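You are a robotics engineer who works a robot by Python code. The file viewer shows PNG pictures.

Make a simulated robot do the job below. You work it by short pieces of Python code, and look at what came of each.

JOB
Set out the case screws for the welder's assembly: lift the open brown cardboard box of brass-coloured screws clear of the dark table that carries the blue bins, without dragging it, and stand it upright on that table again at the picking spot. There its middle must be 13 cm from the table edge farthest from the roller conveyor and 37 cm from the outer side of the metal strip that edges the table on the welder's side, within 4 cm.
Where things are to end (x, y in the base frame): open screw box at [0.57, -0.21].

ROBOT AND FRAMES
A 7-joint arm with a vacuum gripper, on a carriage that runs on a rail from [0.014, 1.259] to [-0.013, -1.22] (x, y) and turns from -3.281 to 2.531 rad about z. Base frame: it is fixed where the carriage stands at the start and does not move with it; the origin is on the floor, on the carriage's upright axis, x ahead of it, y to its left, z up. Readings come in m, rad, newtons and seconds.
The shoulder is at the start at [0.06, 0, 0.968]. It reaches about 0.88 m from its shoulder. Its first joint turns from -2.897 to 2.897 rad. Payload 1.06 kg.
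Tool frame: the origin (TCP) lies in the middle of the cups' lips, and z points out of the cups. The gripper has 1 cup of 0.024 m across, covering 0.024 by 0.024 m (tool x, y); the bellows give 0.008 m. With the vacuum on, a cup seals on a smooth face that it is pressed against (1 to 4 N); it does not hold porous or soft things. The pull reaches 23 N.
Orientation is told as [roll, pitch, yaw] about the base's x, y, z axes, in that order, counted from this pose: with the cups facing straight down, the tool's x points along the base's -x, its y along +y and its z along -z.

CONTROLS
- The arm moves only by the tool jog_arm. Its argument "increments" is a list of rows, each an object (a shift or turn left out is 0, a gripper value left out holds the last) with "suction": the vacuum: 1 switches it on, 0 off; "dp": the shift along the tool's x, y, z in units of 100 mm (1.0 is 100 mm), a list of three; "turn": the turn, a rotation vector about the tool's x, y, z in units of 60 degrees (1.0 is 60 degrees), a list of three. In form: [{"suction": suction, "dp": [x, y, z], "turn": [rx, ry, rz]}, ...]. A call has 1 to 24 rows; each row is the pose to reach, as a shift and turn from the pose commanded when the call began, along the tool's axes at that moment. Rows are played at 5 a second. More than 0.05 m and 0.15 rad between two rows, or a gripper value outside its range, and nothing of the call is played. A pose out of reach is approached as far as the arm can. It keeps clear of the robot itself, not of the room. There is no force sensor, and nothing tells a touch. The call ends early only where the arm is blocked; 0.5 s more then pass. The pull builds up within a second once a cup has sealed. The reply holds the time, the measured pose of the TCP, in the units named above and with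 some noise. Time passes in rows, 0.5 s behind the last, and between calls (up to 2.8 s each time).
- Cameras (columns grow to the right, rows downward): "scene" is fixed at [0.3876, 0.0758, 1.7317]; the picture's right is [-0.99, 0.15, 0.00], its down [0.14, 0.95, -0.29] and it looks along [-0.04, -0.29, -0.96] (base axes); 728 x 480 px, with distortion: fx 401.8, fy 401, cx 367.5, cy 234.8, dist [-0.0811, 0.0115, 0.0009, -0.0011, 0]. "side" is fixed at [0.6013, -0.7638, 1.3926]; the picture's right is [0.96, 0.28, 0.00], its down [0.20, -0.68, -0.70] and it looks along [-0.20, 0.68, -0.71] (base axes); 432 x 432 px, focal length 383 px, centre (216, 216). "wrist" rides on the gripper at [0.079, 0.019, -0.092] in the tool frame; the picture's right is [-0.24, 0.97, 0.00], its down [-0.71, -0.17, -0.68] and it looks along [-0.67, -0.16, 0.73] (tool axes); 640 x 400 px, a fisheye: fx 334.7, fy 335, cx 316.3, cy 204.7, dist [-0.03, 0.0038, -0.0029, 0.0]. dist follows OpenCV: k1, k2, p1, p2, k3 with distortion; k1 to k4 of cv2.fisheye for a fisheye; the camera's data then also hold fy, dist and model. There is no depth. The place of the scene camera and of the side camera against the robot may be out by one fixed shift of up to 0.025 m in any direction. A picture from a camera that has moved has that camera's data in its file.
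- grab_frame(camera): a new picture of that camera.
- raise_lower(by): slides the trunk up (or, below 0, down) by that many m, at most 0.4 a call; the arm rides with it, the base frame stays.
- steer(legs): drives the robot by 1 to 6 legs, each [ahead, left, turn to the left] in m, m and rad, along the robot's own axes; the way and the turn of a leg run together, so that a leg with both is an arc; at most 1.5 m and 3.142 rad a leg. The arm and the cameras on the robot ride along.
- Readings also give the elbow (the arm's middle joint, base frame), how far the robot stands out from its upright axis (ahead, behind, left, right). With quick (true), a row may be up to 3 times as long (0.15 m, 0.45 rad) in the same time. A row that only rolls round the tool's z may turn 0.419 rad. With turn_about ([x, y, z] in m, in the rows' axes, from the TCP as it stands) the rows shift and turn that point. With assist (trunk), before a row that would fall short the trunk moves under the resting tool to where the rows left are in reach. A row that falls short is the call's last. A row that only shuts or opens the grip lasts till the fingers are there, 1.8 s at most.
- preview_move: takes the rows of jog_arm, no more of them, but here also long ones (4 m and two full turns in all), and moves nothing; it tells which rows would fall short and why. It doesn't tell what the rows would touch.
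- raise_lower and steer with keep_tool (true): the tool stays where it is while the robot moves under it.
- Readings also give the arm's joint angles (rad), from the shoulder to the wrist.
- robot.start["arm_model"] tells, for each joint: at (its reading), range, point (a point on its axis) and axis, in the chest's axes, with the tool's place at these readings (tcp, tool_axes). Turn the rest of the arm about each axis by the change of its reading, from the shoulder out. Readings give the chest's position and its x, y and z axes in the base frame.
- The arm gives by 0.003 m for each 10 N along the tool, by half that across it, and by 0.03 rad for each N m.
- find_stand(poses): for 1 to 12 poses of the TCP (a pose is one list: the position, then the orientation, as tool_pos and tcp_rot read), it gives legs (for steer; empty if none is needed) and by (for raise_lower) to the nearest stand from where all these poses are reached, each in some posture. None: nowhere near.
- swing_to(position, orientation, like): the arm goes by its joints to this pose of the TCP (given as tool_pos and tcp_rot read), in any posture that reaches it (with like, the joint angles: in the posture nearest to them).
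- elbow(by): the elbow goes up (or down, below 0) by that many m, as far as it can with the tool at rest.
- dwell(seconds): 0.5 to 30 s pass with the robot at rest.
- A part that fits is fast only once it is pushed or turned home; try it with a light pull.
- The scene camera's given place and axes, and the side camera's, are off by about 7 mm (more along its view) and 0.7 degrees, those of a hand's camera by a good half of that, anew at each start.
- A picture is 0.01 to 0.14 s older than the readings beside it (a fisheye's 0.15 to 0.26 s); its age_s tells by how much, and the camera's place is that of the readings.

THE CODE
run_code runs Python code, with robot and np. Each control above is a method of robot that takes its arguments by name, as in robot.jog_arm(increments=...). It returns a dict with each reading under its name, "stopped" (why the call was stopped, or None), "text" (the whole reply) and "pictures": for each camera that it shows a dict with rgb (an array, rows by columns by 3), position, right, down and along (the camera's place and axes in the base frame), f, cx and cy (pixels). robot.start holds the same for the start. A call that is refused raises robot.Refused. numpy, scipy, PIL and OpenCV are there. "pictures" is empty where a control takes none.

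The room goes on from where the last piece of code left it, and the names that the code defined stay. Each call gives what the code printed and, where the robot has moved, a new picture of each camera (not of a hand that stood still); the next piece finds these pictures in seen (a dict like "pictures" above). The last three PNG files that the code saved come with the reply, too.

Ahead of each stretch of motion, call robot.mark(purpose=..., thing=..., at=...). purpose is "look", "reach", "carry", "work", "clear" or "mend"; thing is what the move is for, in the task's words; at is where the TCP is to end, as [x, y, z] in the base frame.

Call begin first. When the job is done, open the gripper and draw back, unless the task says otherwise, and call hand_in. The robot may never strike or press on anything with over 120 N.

Request:
begin()

```text
The code runs in /workdir/runs/start0.
clock: 0.0
tool_pos: [0.1615, -0.3379, 1.0195]
tcp_rot: [-0.001, 0.0, 0.0]
joint angles: [1.253, -0.075, -0.026, 1.995, -0.002, 1.22, -1.278]
elbow: [0.0637, -0.013, 1.3018]
trunk travel left (down, up): [-0.375, 0.215]
robot x, y, heading: [-0.0009, -0.0009, 0.001]
stands out: [0.219, 0.223, 1.471, 1.432]
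chest position: [-0.0007, 0.0004, 0.9681]
chest axes: [[1.0, 0.0, 0.0], [0.0, 1.0, 0.0], [0.0, 0.0, 1.0]]
at 0 s; pictures: scene, wrist, side
```

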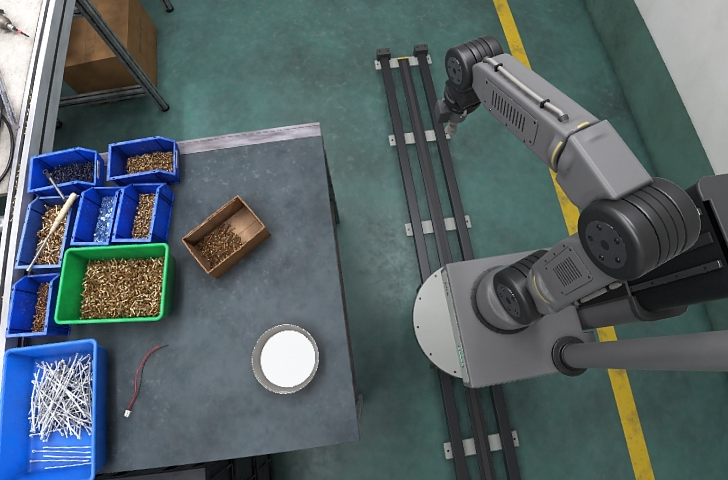

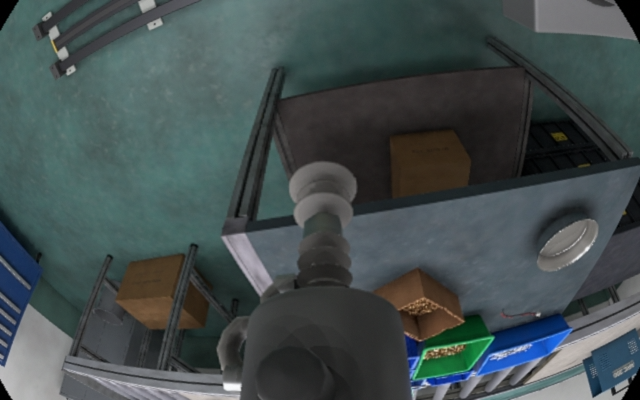

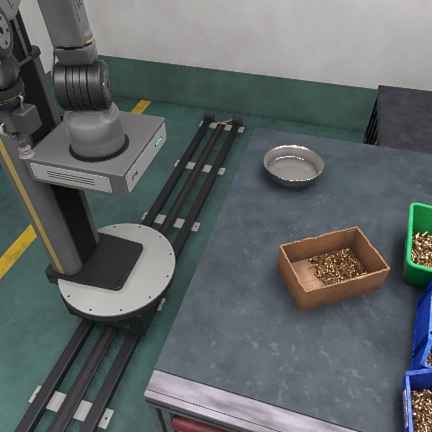

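```python
import numpy as np, cv2
from PIL import Image
s=robot.start
for k,v in s.items():
    if k not in('pictures','text'): print(k,v)
for c,p in s['pictures'].items():
    print(c,{k:v for k,v in p.items() if k!='rgb'})
P=s['pictures']
def crop(p,x0,y0,x1,y1,k,name):
    im=Image.fromarray(p['rgb'][y0:y1,x0:x1]).resize(((x1-x0)*k,(y1-y0)*k),Image.BICUBIC); im.save(name)
crop(P['scene'],160,170,300,300,7,'a.png')
crop(P['side'],265,210,405,320,7,'b.png')
crop(P['wrist'],340,240,500,360,6,'c.png')
```

```text
stopped None
clock 0.0
tool_pos [0.1615, -0.3379, 1.0195]
tcp_rot [-0.001, 0.0, 0.0]
joint angles [1.253, -0.075, -0.026, 1.995, -0.002, 1.22, -1.278]
elbow [0.0637, -0.013, 1.3018]
trunk travel left (down, up) [-0.375, 0.215]
robot x, y, heading [-0.0009, -0.0009, 0.001]
stands out [0.219, 0.223, 1.471, 1.432]
chest position [-0.0007, 0.0004, 0.9681]
chest axes [[1.0, 0.0, 0.0], [0.0, 1.0, 0.0], [0.0, 0.0, 1.0]]
arm_model {'at': [1.25332, -0.07453, -0.02566, 1.99526, -0.00209, 1.22068, -1.27793], 'range': [[-2.86234, 2.86234], [-1.46608, 2.05949], [-2.56563, 2.56563], [0.03491, 2.56563], [-2.86234, 2.86234], [-2.00713, 2.00713], [-3.00197, 3.00197]], 'point': [[0.06, 0.0, -0.1637], [0.06, 0.0, 0.0], [0.0577, 0.007, 0.0991], [0.0629, -0.0119, 0.3332], [0.0966, -0.1241, 0.3298], [0.1607, -0.3367, 0.2487], [0.1607, -0.3367, 0.1787]], 'axis': [[0.0, 0.0, -1.0], [0.95, 0.3122, 0.0], [-0.0233, 0.0707, 0.9972], [0.9577, 0.2879, 0.0019], [0.271, -0.8994, -0.3429], [0.9575, 0.2886, -0.0001], [-0.0001, -0.0001, -1.0]], 'slides': [False, False, False, False, False, False, False], 'tcp': [0.1607, -0.3368, 0.0507], 'tool_axes': [[-1.0, 0.0, 0.0001], [0.0, 1.0, -0.0001], [-0.0001, -0.0001, -1.0]]}
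scene {'position': array([0.3876, 0.0758, 1.7317]), 'right': array([-0.989,  0.148,  0.   ]), 'down': array([ 0.1415,  0.9457, -0.2927]), 'along': array([-0.0433, -0.2895, -0.9562]), 'f': 401.8, 'cx': 367.5, 'cy': 234.8, 'fy': 401.0, 'dist': array([-0.0811,  0.0115,  0.0009, -0.0011,  0.    ]), 'model': 'radial', 'age_s': 0.044}
wrist {'position': array([ 0.0817, -0.3165,  1.1112]), 'right': array([2.347e-01, 9.720e-01, 6.000e-04]), 'down': array([ 0.7079, -0.1713,  0.6851]), 'along': array([ 0.6661, -0.1604, -0.7284]), 'f': 334.7, 'cx': 316.3, 'cy': 204.7, 'fy': 335.0, 'dist': array([-0.03  ,  0.0038, -0.0029,  0.    ]), 'model': 'fisheye', 'age_s': 0.232}
side {'position': array([ 0.6013, -0.7638,  1.3926]), 'right': array([0.9602, 0.2793, 0.    ]), 'down': array([ 0.1982, -0.6814, -0.7046]), 'along': array([-0.1968,  0.6765, -0.7096]), 'f': 383.3, 'cx': 216.0, 'cy': 216.0, 'age_s': 0.02}
at 0 s; pictures: a.png, b.png, c.png
```

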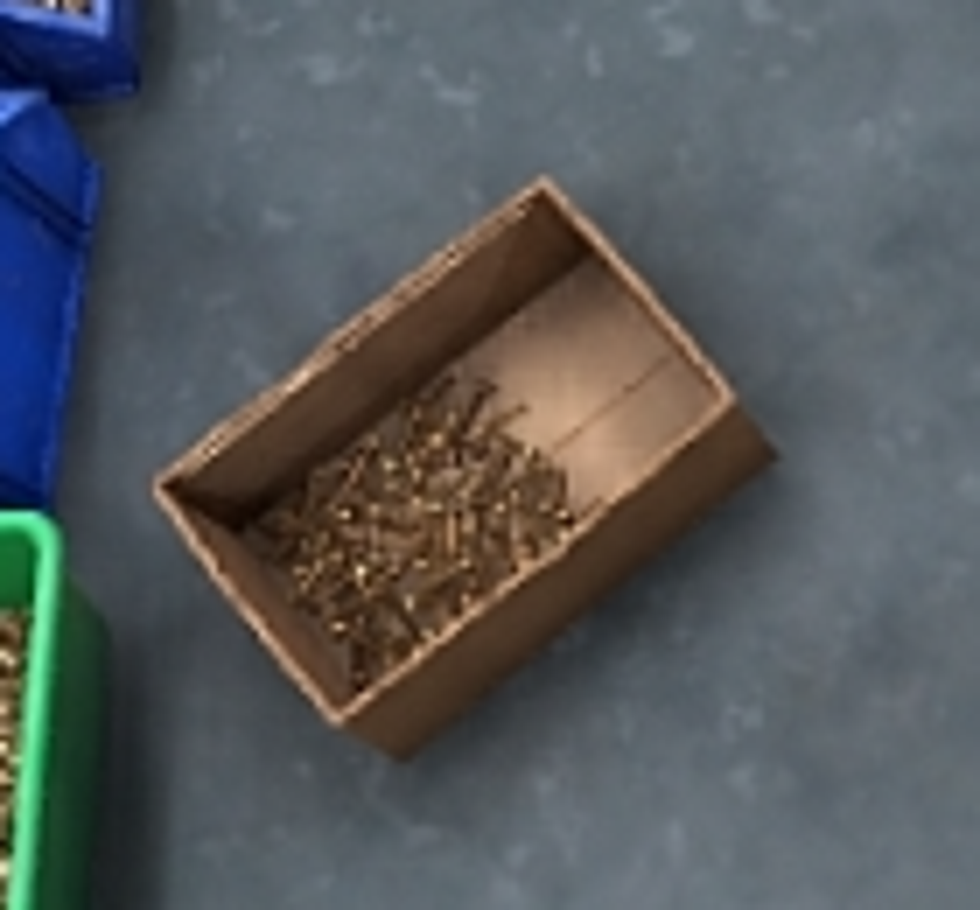

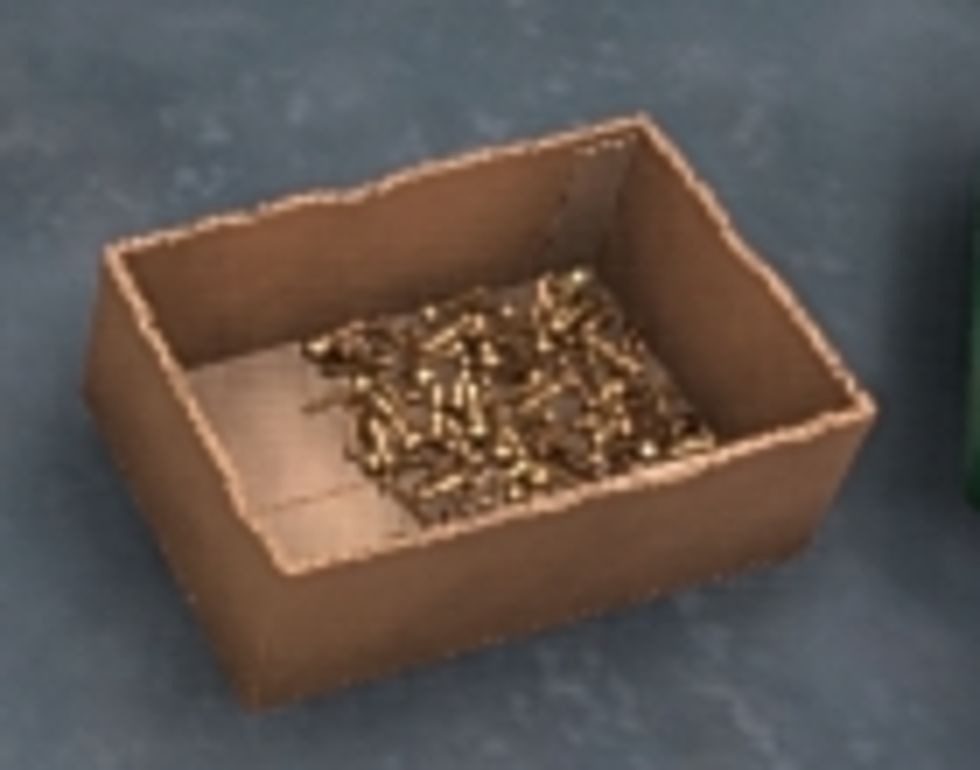

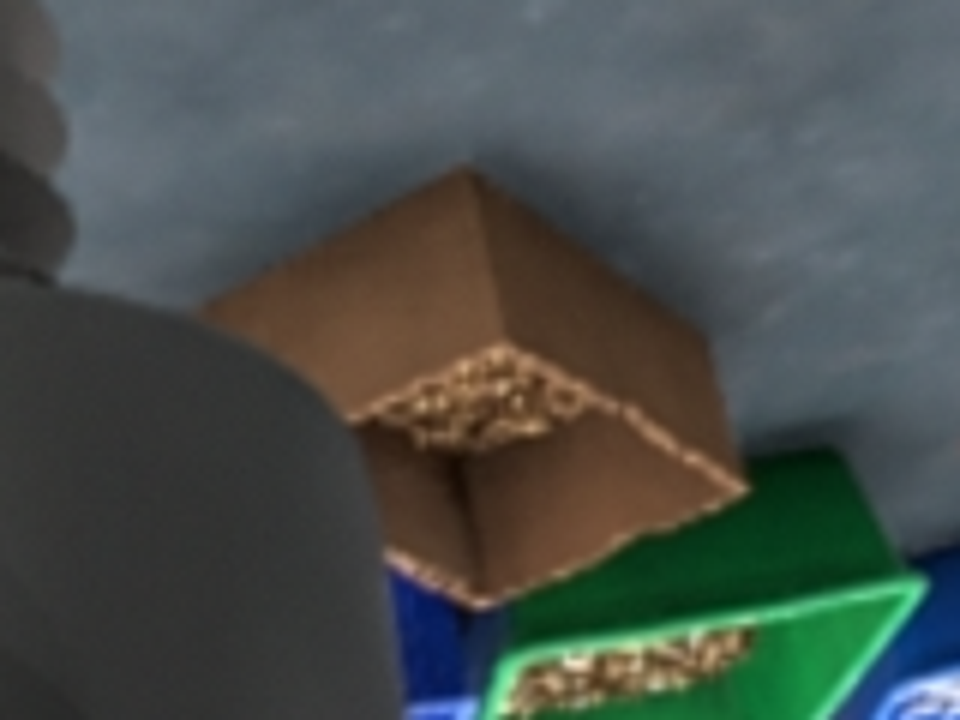

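```python
def ray(p,u,v):
    K=np.array([[p['f'],0,p['cx']],[0,p.get('fy',p['f']),p['cy']],[0,0,1.]])
    pt=np.array([[[u,v]]],float)
    m=p.get('model')
    if m=='fisheye': x,y=cv2.fisheye.undistortPoints(pt,K,np.array(p['dist'],float))[0,0]
    elif m=='radial': x,y=cv2.undistortPoints(pt,K,np.array(p['dist'],float))[0,0]
    else: x,y=(u-p['cx'])/p['f'],(v-p['cy'])/p['f']
    d=x*np.array(p['right'])+y*np.array(p['down'])+np.array(p['along'])
    return np.array(p['position'],float),d/np.linalg.norm(d)
def proj(p,X):
    X=np.atleast_2d(X)-p['position']; R=np.array([p['right'],p['down'],p['along']])
    Y=(X@R.T).astype(float)
    K=np.array([[p['f'],0,p['cx']],[0,p.get('fy',p['f']),p['cy']],[0,0,1.]])
    m=p.get('model')
    if m=='fisheye': return cv2.fisheye.projectPoints(Y[None],np.zeros(3),np.zeros(3),K,np.array(p['dist'],float))[0][0]
    return cv2.projectPoints(Y,np.zeros(3),np.zeros(3),K,np.array(p.get('dist',np.zeros(5)),float))[0][:,0]
def tri(rs):
    A=np.zeros((3,3));b=np.zeros(3)
    for o,d in rs:
        M=np.eye(3)-np.outer(d,d);A+=M;b+=M@o
    X=np.linalg.solve(A,b)
    return X,[round(float(np.linalg.norm(np.cross(X-o,d))),4) for o,d in rs]
def onz(r,z):
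    o,d=r;return o+d*(z-o[2])/d[2]
def uc(x0,y0,k,u,v): return (x0+(u+.5)/k-.5,y0+(v+.5)/k-.5)
sc=lambda u,v:ray(P['scene'],*uc(160,170,7,u,v))
sd=lambda u,v:ray(P['side'],*uc(265,210,7,u,v))
wr=lambda u,v:ray(P['wrist'],*uc(340,240,6,u,v))
np.set_printoptions(precision=4,suppress=True)
obs={'A':[sc(545,178),sd(287,572)],'B':[sc(735,398),sd(108,248),wr(505,345)],'C':[sc(338,722),sd(642,117),wr(745,488)],'D':[sc(157,487),sd(875,407),wr(480,607)],
'Bb':[sc(778,455),sd(85,392),wr(468,165)],'Cb':[sc(402,760),wr(708,338)]}
for k,v in obs.items():
    print(k,tri(v), tri(v[:2]))
crop(P['scene'],270,105,370,205,8,'a.png')
crop(P['side'],130,340,260,432,7,'b.png')
crop(P['wrist'],200,190,320,310,7,'c.png')
```

```text
A (array([ 0.6479, -0.351 ,  0.8175]), [0.0015, 0.0015]) (array([ 0.6479, -0.351 ,  0.8175]), [0.0015, 0.0015])
B (array([ 0.5868, -0.256 ,  0.8268]), [0.0011, 0.0075, 0.0075]) (array([ 0.5864, -0.2583,  0.8188]), [0.0013, 0.0013])
C (array([ 0.7272, -0.1632,  0.8262]), [0.0014, 0.0066, 0.0066]) (array([ 0.7282, -0.1642,  0.8185]), [0.0008, 0.0008])
D (array([ 0.7887, -0.2558,  0.8261]), [0.0032, 0.0056, 0.006]) (array([ 0.79  , -0.2563,  0.8181]), [0.0003, 0.0003])
Bb (array([ 0.5877, -0.2556,  0.7618]), [0.0016, 0.0079, 0.0081]) (array([ 0.587 , -0.258 ,  0.7528]), [0.001, 0.001])
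Cb (array([ 0.7245, -0.1597,  0.7714]), [0.0001, 0.0001]) (array([ 0.7245, -0.1597,  0.7714]), [0.0001, 0.0001])
at 0 s; pictures: a.png, b.png, c.png
```

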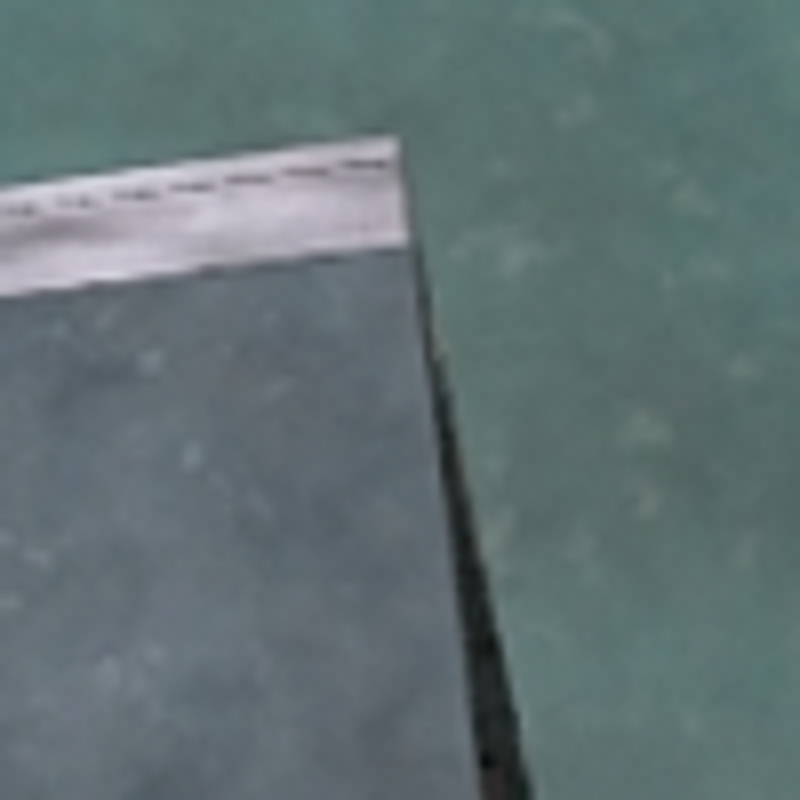

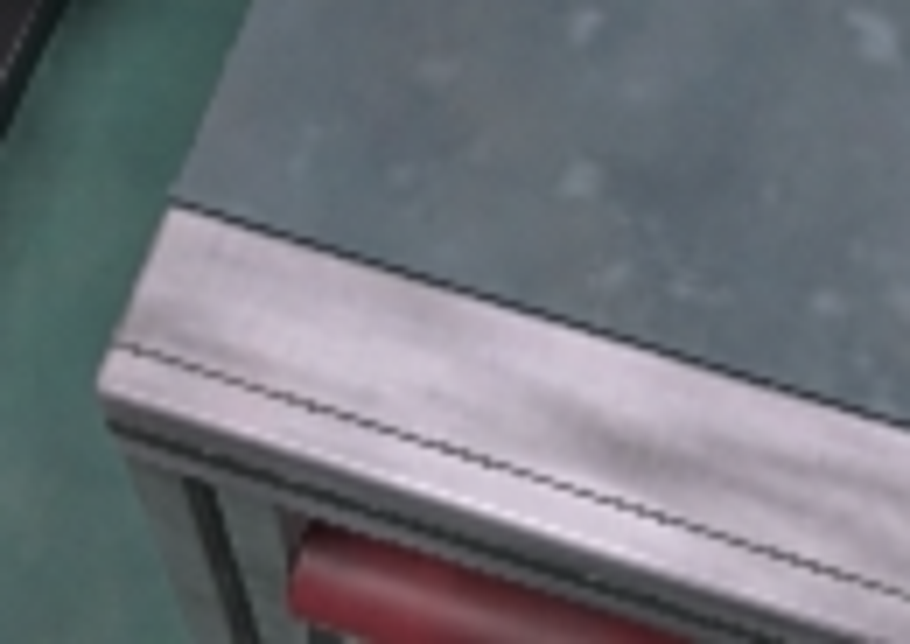

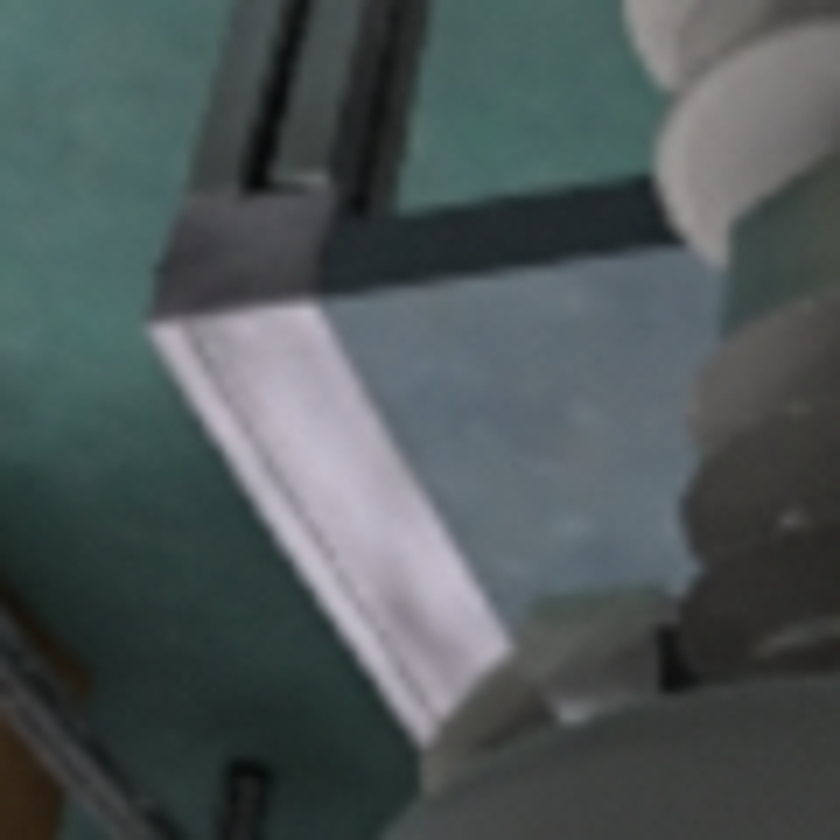

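```python
sc2=lambda u,v:ray(P['scene'],*uc(270,105,8,u,v))
sd2=lambda u,v:ray(P['side'],*uc(130,340,7,u,v))
wr2=lambda u,v:ray(P['wrist'],*uc(200,190,7,u,v))
for n,v in {'outer':[sc2(399,136),sd2(97,383),wr2(148,324)],'inner':[sc2(410,244),sd2(172,203),wr2(320,299)]}.items():
    print(n,tri(v),tri(v[:2]))
print('far corner',tri([ray(P['scene'],359,440),ray(P['side'],255,128)]))
for c in('scene','side'):
    print(c,proj(P[c],np.array([[0.1615,-0.3379,1.0195+h] for h in (0,.03,.06,.09,.127)])))
print(proj(P['wrist'],np.array([[0.1615,-0.3379,1.0195]])))
crop(P['scene'],420,30,520,150,8,'a.png')
crop(P['side'],0,60,80,180,8,'b.png')
Image.fromarray(P['wrist']['rgb']).resize((1280,800),Image.BICUBIC).save('c.png')
```

```text
outer (array([ 0.4293, -0.569 ,  0.7574]), [0.0023, 0.0077, 0.0084]) (array([ 0.4258, -0.5734,  0.7502]), [0.0019, 0.0019])
inner (array([ 0.4299, -0.525 ,  0.7574]), [0.0018, 0.0084, 0.0089]) (array([ 0.4264, -0.5295,  0.75  ]), [0.0023, 0.0023])
far corner (array([0.432 , 0.2542, 0.7455]), [0.0016, 0.0016])
scene [[447.1636 129.6234]
 [449.9821 121.4455]
 [453.     112.6775]
 [456.2382 103.2556]
 [460.5714  90.6257]]
side [[ 34.1634 147.3694]
 [ 27.9011 131.8984]
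 [ 21.1921 115.3238]
 [ 13.9869  97.5232]
 [  4.3313  73.6688]]
[[310.5323 197.4595]]
at 0 s; pictures: a.png, b.png, c.png
```

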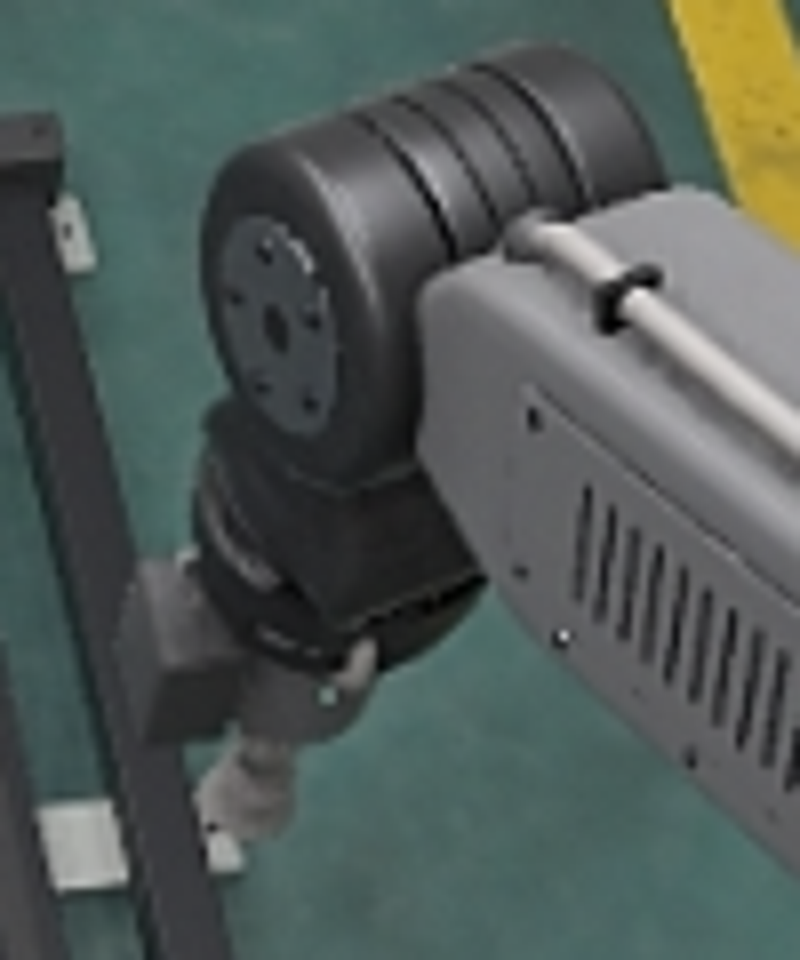

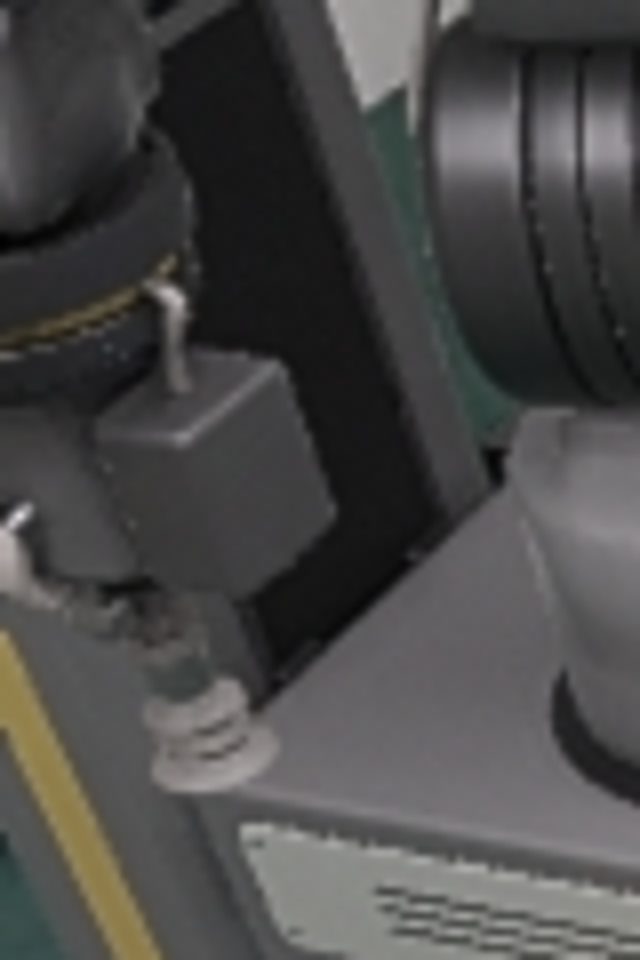

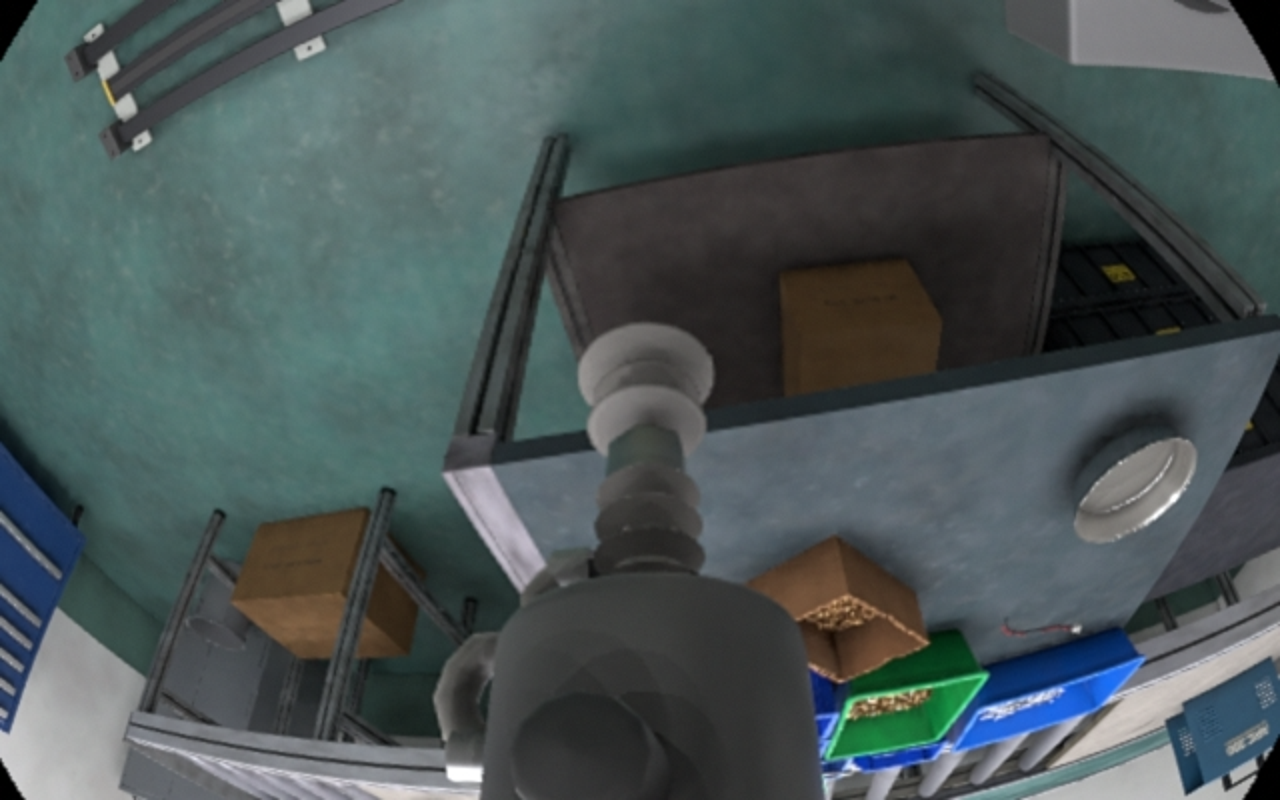

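```python
tcp_sc=uc(420,30,8,246,803); tcp_sd=uc(0,60,8,215,757); tcp_wr=(322.7,187.5)
print(tri([ray(P['scene'],*tcp_sc),ray(P['side'],*tcp_sd)]))
from scipy.optimize import least_squares
from scipy.spatial.transform import Rotation as Rot
U1=lambda u,v:uc(160,170,7,u,v);U2=lambda u,v:uc(265,210,7,u,v);U3=lambda u,v:uc(340,240,6,u,v)
cams={'scene':P['scene'],'side':P['side'],'w0':P['wrist']}
OBS=[('A','scene',U1(545,180)),('A','side',U2(287,570)),
('B','scene',U1(733,398)),('B','side',U2(110,250)),('B','w0',U3(505,346)),
('C','scene',U1(338,720)),('C','side',U2(641,119)),('C','w0',U3(743,488)),
('D','scene',U1(159,487)),('D','side',U2(873,407)),('D','w0',U3(480,605)),
('Bb','scene',U1(778,455)),('Bb','side',U2(85,392)),('Bb','w0',U3(468,165)),
('Cb','scene',U1(402,760)),('Cb','w0',U3(708,338)),
('Ab','side',U2(255,712)),('Db','side',U2(806,548)),
('To','scene',uc(270,105,8,399,136)),('To','side',uc(130,340,7,97,383)),('To','w0',uc(200,190,7,148,324)),
('Ti','scene',uc(270,105,8,410,244)),('Ti','side',uc(130,340,7,172,203)),('Ti','w0',uc(200,190,7,320,299)),
('Tf','scene',(359,440)),('Tf','side',(255,128)),
('tcp0','scene',tcp_sc),('tcp0','side',tcp_sd),('tcp0','w0',tcp_wr)]
known={'tcp0':np.array([0.161,-0.3372,1.019])}
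def adj(p,e,shift,hand):
    q=dict(p);R=np.array([p['right'],p['down'],p['along']]).T
    q['position']=p['position']+R@e[:3]+(0 if hand else shift)
    R2=R@Rot.from_rotvec(e[3:]).as_matrix()
    q['right'],q['down'],q['along']=R2.T
    return q
def model(x):
    cx,cy,th,L,W,H,zt=x[21:28]
    u=np.array([np.cos(th),np.sin(th),0]);v=np.array([-np.sin(th),np.cos(th),0]);c=np.array([cx,cy,zt])
    pts=dict(known)
    for n,(a,b) in {'A':(-1,-1),'B':(-1,1),'C':(1,1),'D':(1,-1)}.items():
        pts[n+'b']=c+a*L/2*u+b*W/2*v;pts[n]=pts[n+'b']+[0,0,H]
    pts['To']=np.array([x[28],x[29],zt+x[34]]);pts['Ti']=np.array([x[30],x[31],zt+x[34]]);pts['Tf']=np.array([x[32],x[33],zt])
    return pts
def camof(x,c,p=None):
    p=cams[c] if p is None else p
    i={'scene':3,'side':9}.get(c,15)
    return adj(p,x[i:i+6],x[:3],i==15)
def res(x):
    pts=model(x);r=[]
    for n,c,uv in OBS:
        r+=list((proj(camof(x,c),pts[n])[0]-uv)/0.6)
    r+=list(x[:3]/0.012)
    for i,k in((3,1),(9,1),(15,.6)):
        r+=list(x[i:i+3]/(k*np.array([.004,.004,.007])))+list(x[i+3:i+6]/(k*0.007))
    r.append(x[34]/0.001)
    return np.array(r)
x0=np.zeros(35);x0[21:34]=[.688,-.257,.586,.17,.112,.066,.752,.43,-.57,.43,-.525,.432,.254]
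sol=least_squares(res,x0,x_scale=.01);X=sol.x
sig=np.sqrt(np.diag(np.linalg.inv(sol.jac.T@sol.jac)))
print(X[:21]);print(X[21:]);print(sig[21:]);print(sol.cost)
for k,v in model(X).items():print(k,v)
```

```text
(array([ 0.1492, -0.3449,  1.0072]), [0.0022, 0.0022])
[ 0.0097  0.0036  0.0016  0.0001 -0.001  -0.0016  0.0028  0.0011  0.0051
  0.0015 -0.0001  0.0029  0.011  -0.0004  0.009  -0.0036  0.0026  0.0012
 -0.0015 -0.0023 -0.0052]
[ 0.6944 -0.2554  0.5779  0.1678  0.1102  0.0638  0.7665  0.4331 -0.5651
  0.4338 -0.5216  0.4433  0.2511 -0.0006]
[0.0043 0.0021 0.0046 0.0015 0.0011 0.001  0.0028 0.0024 0.0023 0.0024
 0.002  0.0033 0.0053 0.0009]
11.423682715341068
tcp0 [ 0.161  -0.3372  1.019 ]
Ab [ 0.6542 -0.3474  0.7665]
A [ 0.6542 -0.3474  0.8304]
Bb [ 0.594  -0.2551  0.7665]
B [ 0.594  -0.2551  0.8304]
Cb [ 0.7346 -0.1634  0.7665]
C [ 0.7346 -0.1634  0.8304]
Db [ 0.7948 -0.2557  0.7665]
D [ 0.7948 -0.2557  0.8304]
To [ 0.4331 -0.5651  0.766 ]
Ti [ 0.4338 -0.5216  0.766 ]
Tf [0.4433 0.2511 0.7665]
at 0 s; pictures: none, as the robot has not moved
```

```python
def rect(p,c,th,z,half=(.1,.07),k=5000):
    u=np.array([np.cos(th),np.sin(th),0]);v=np.array([-np.sin(th),np.cos(th),0])
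    a=np.arange(-half[0],half[0],1/k);b=np.arange(half[1],-half[1],-1/k)
    A,B=np.meshgrid(a,b)
    pts=np.array([c[0],c[1],z])+A[...,None]*u+B[...,None]*v
    uv=proj(p,pts.reshape(-1,3)).reshape(A.shape+(2,)).astype(np.float32)
    im=cv2.remap(p['rgb'],uv[...,0],uv[...,1],cv2.INTER_CUBIC).copy()
    for t in np.arange(-.1,.101,.02):
        xx=int((t+half[0])*k);yy=int((half[1]-t)*k)
        for s_ in np.arange(-.1,.101,.02):
            cv2.circle(im,(xx,int((half[1]-s_)*k)),2,(0,255,255),-1)
        cv2.putText(im,'%d'%round(t*1000),(xx-10,12),0,.45,(255,255,0),1)
        cv2.putText(im,'%d'%round(t*1000),(2,yy+4),0,.45,(255,255,0),1)
    return im
fs=[robot.grab_frame(camera='scene')['pictures']['scene'] for i in range(4)]
fd=[robot.grab_frame(camera='side')['pictures']['side'] for i in range(4)]
def avg(l):
    q=dict(l[0]);q['rgb']=np.mean([a['rgb'] for a in l],0).astype(np.uint8);return q
S0=avg(fs+[P['scene']]);D0=avg(fd+[P['side']])
Image.fromarray(rect(camof(X,'scene',S0),X[21:23],X[23],X[27]+.003)).save('a.png')
Image.fromarray(rect(camof(X,'side',D0),X[21:23],X[23],X[27]+.003)).save('b.png')
g=dict(D0);g['rgb']=(255*(D0['rgb']/255.)**.6).astype(np.uint8)
crop(g,0,70,60,170,10,'c.png')
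```

```text
at 0 s; pictures: a.png, b.png, c.png
```

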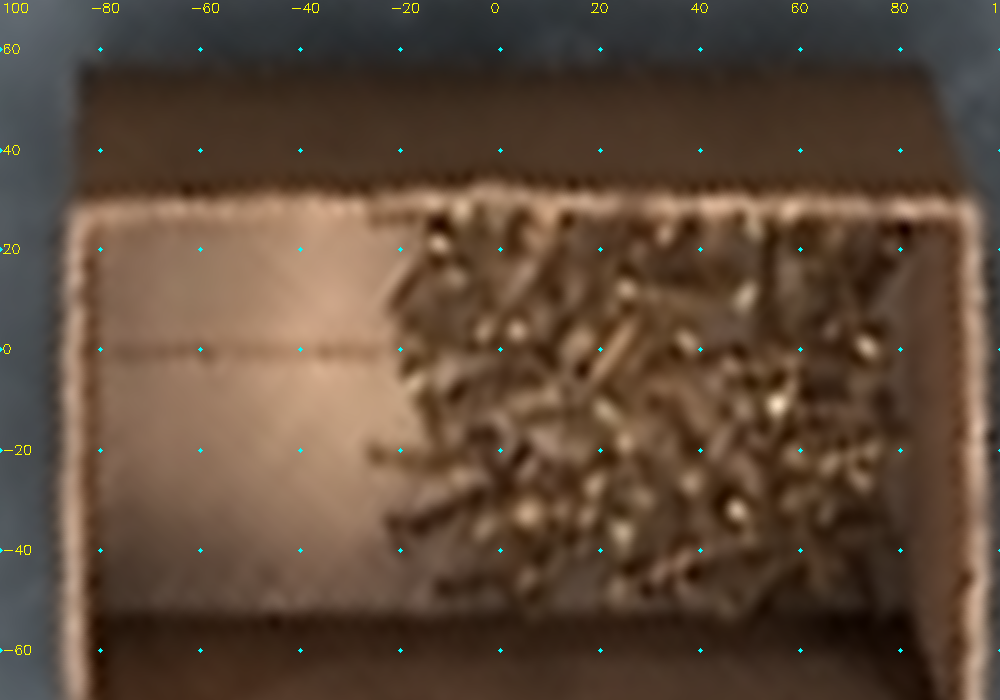

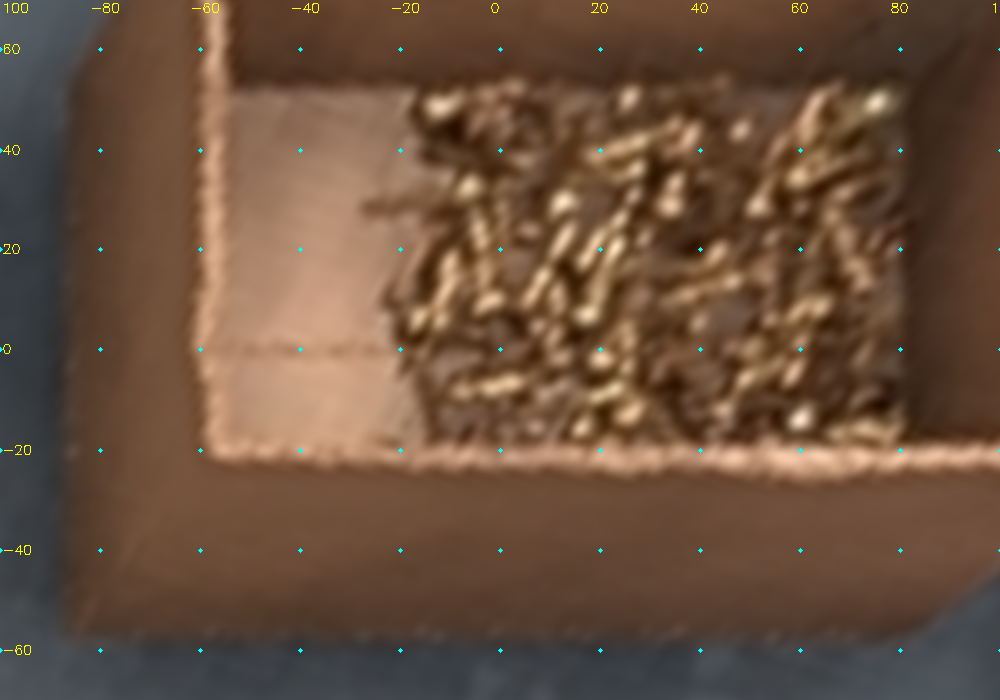

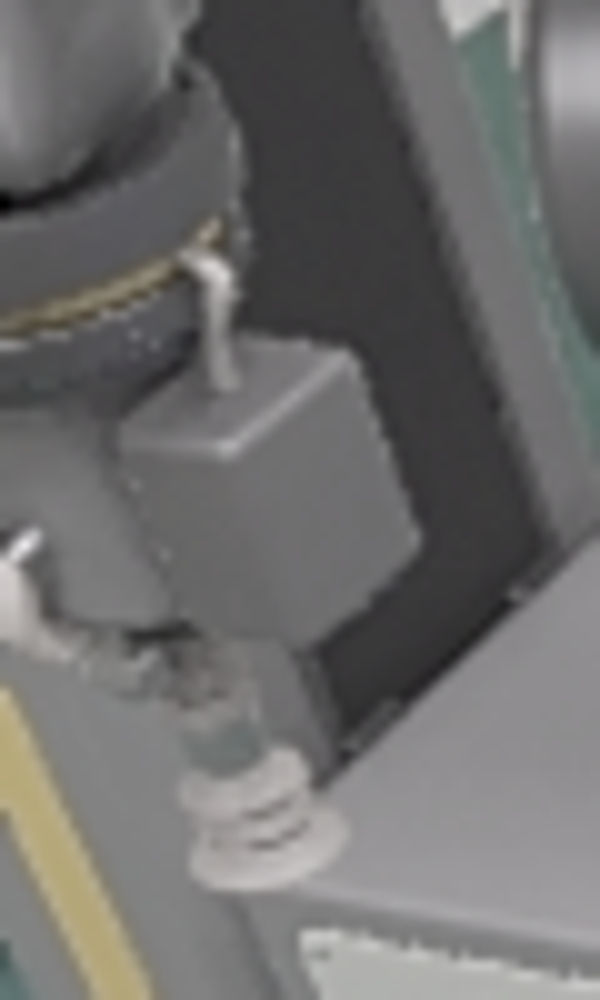

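```python
R0=np.diag([-1.,1,-1])
def Rof(rpy): return Rot.from_euler('xyz',rpy).as_matrix()@R0
cmd={'p':np.array([0.161,-0.3372,1.019]),'R':Rof([0,0,0])}
def rows_for(poses,suc=None):
    out=[]
    for i,(p,R) in enumerate(poses):
        r={'dp':(cmd['R'].T@(p-cmd['p'])/0.1).tolist(),'turn':(Rot.from_matrix(cmd['R'].T@R).as_rotvec()/(np.pi/3)).tolist()}
        if suc is not None: r['suction']=suc[i] if hasattr(suc,'__len__') else suc
        out.append(r)
    return out
def go(poses,suc=None):
    r=robot.jog_arm(increments=rows_for(poses,suc))
    cmd['p'],cmd['R']=poses[-1][0].copy(),poses[-1][1].copy()
    print(r['text']);return r
def boxpt(x,u_,v_,h=0):
    th=x[23];return np.array([x[21]+u_*np.cos(th)-v_*np.sin(th),x[22]+u_*np.sin(th)+v_*np.cos(th),x[27]+h])
G=boxpt(X,-.041,.015);print(G)
yaw=0.578
H=np.array([G[0],G[1],0.875])
def ease(n):
    t=np.arange(1,n+1)/n;return .5-.5*np.cos(np.pi*t)
def bez(pts,s):
    pts=[np.array(p,float) for p in pts]
    while len(pts)>1: pts=[a*(1-s)+b*s for a,b in zip(pts[:-1],pts[1:])]
    return pts[0]
def curve(pts,n):
    ss=np.linspace(0,1,400);C=np.array([bez(pts,s) for s in ss]);L=np.r_[0,np.cumsum(np.linalg.norm(np.diff(C,axis=0),axis=1))]
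    return [np.array([np.interp(e*L[-1],L,C[:,j]) for j in range(3)]) for e in ease(n)]
n=18
path=[(p,Rof([0,0,yaw*e])) for p,e in zip(curve([cmd['p'],[H[0]-.02,H[1],0.96],H],n),ease(n))]
print(np.array([p for p,_ in path]))
print(np.linalg.norm(np.diff([p for p,_ in path],axis=0),axis=1).max())
pv=robot.preview_move(increments=rows_for(path+[(G,Rof([0,0,yaw])),(G+[0,0,.06],Rof([0,0,yaw])),(G+[-.125,.05,.06],Rof([0,0,yaw])),(G+[-.125,.05,0],Rof([0,0,yaw]))]))
print(pv['text'])
```

```text
[ 0.6519 -0.2652  0.7665]
[[ 0.1649 -0.3366  1.0185]
 [ 0.1766 -0.3348  1.017 ]
 [ 0.1957 -0.3319  1.0145]
 [ 0.2217 -0.3279  1.011 ]
 [ 0.2536 -0.3231  1.0065]
 [ 0.2905 -0.3175  1.001 ]
 [ 0.3313 -0.3113  0.9944]
 [ 0.3747 -0.3047  0.9867]
 [ 0.4192 -0.298   0.9779]
 [ 0.4636 -0.2914  0.9681]
 [ 0.5063 -0.2851  0.9572]
 [ 0.5459 -0.2793  0.9451]
 [ 0.5809 -0.2743  0.9321]
 [ 0.61   -0.2702  0.918 ]
 [ 0.6318 -0.2673  0.9034]
 [ 0.6452 -0.2657  0.8893]
 [ 0.6507 -0.2653  0.8788]
 [ 0.6519 -0.2652  0.875 ]]
0.045921155474470475
every row is in reach
at 0 s; pictures: scene, wrist, side
```

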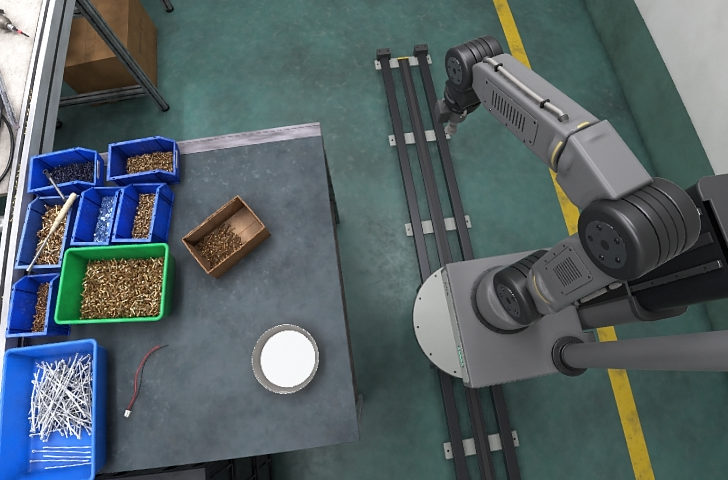

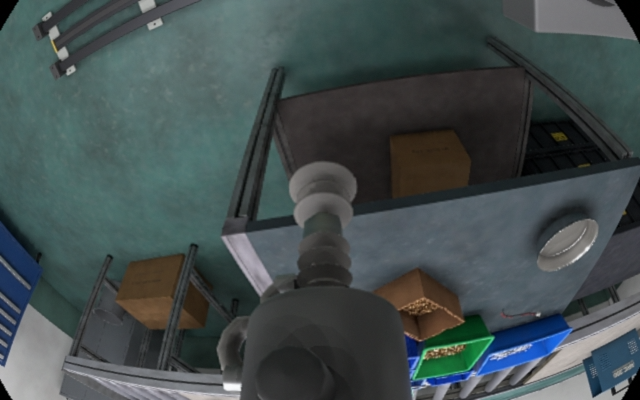

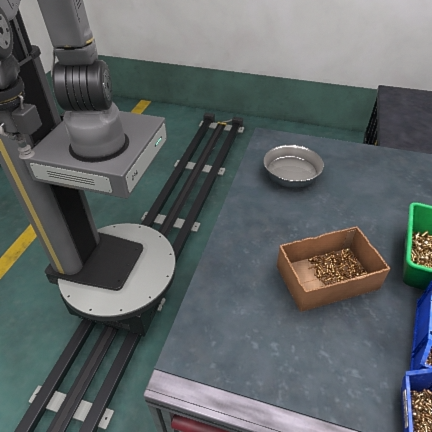

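```python
robot.mark(purpose='reach',thing='open brown cardboard box of brass-coloured screws',at=[float(G[0]),float(G[1]),0.768])
r1=go(path,0)
```

```text
clock: 4.1
tool_pos: [0.6512, -0.265, 0.8751]
tcp_rot: [0.003, 0.001, 0.58]
joint angles: [0.531, 1.03, 0.286, 0.77, -0.25, 1.37, -0.909]
elbow: [0.3245, -0.1429, 1.1104]
joints allow a turn about the tool's z of: [4.189, -2.269]
trunk travel left (down, up): [-0.375, 0.215]
robot x, y, heading: [-0.0009, -0.0009, 0.001]
stands out: [0.7, 0.223, 1.471, 1.432]
chest position: [-0.0007, 0.0004, 0.9677]
chest axes: [[1.0, 0.0, 0.0], [0.0, 1.0, 0.0], [0.0, 0.0, 1.0]]
at 4 s; pictures: scene, wrist, side
```

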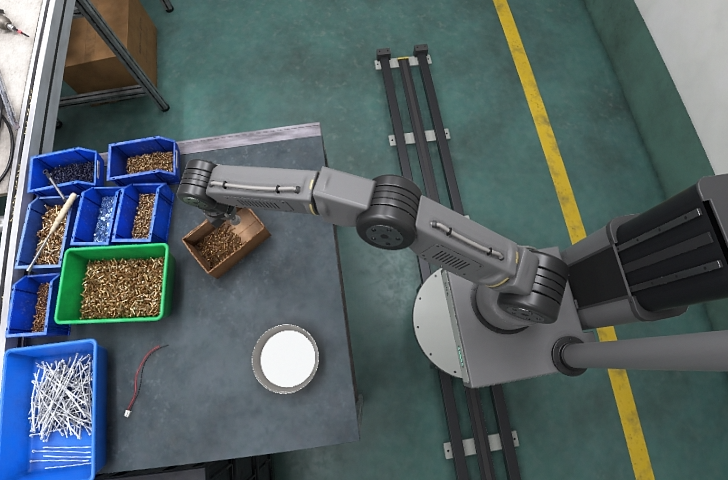

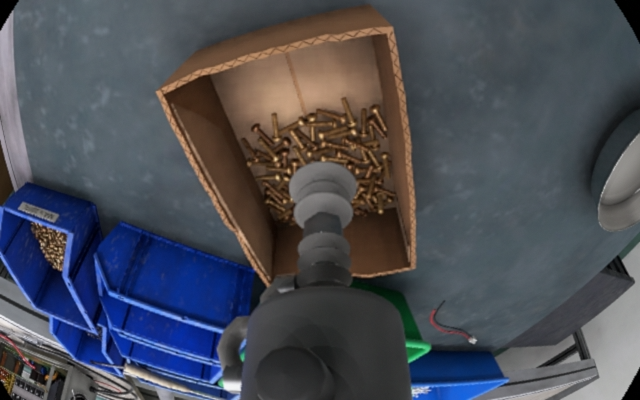

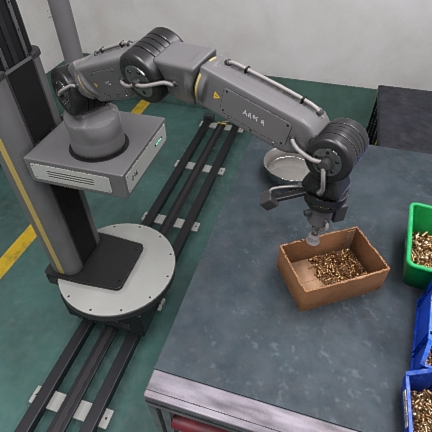

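```python
l=[robot.grab_frame(camera='wrist') for i in range(4)]
for a in l: print(a.get('tool_pos'),a['pictures']['wrist']['position'],a['pictures']['wrist']['along'])
W1=avg([a['pictures']['wrist'] for a in l])
for k in('position','right','down','along'): W1[k]=np.mean([a['pictures']['wrist'][k] for a in l],0)
D1=avg([robot.grab_frame(camera='side')['pictures']['side'] for i in range(4)])
S1=avg([robot.grab_frame(camera='scene')['pictures']['scene'] for i in range(4)])
crop(W1,145,0,435,295,4,'a.png');crop(D1,250,170,400,320,7,'b.png');crop(S1,180,180,280,280,8,'c.png')
pts=model(X)
for k in('A','B','C','D','Ab','Bb'): print(k,(proj(camof(X,'w1',W1),pts[k])[0]-[145,0]+.5)*4-.5)
```

```text
None [ 0.5748 -0.2935  0.9667] [ 0.643   0.2323 -0.7298]
None [ 0.5748 -0.2935  0.9667] [ 0.643   0.2323 -0.7298]
None [ 0.5748 -0.2935  0.9667] [ 0.643   0.2323 -0.7298]
None [ 0.5748 -0.2935  0.9667] [ 0.643   0.2323 -0.7298]
A [ 57.5818 352.8671]
B [1013.1499  104.2957]
C [1085.7701 1073.6186]
D [ 503.7446 1156.1883]
Ab [217.5616 192.9647]
Bb [917.359   14.6441]
at 4 s; pictures: a.png, b.png, c.png
```

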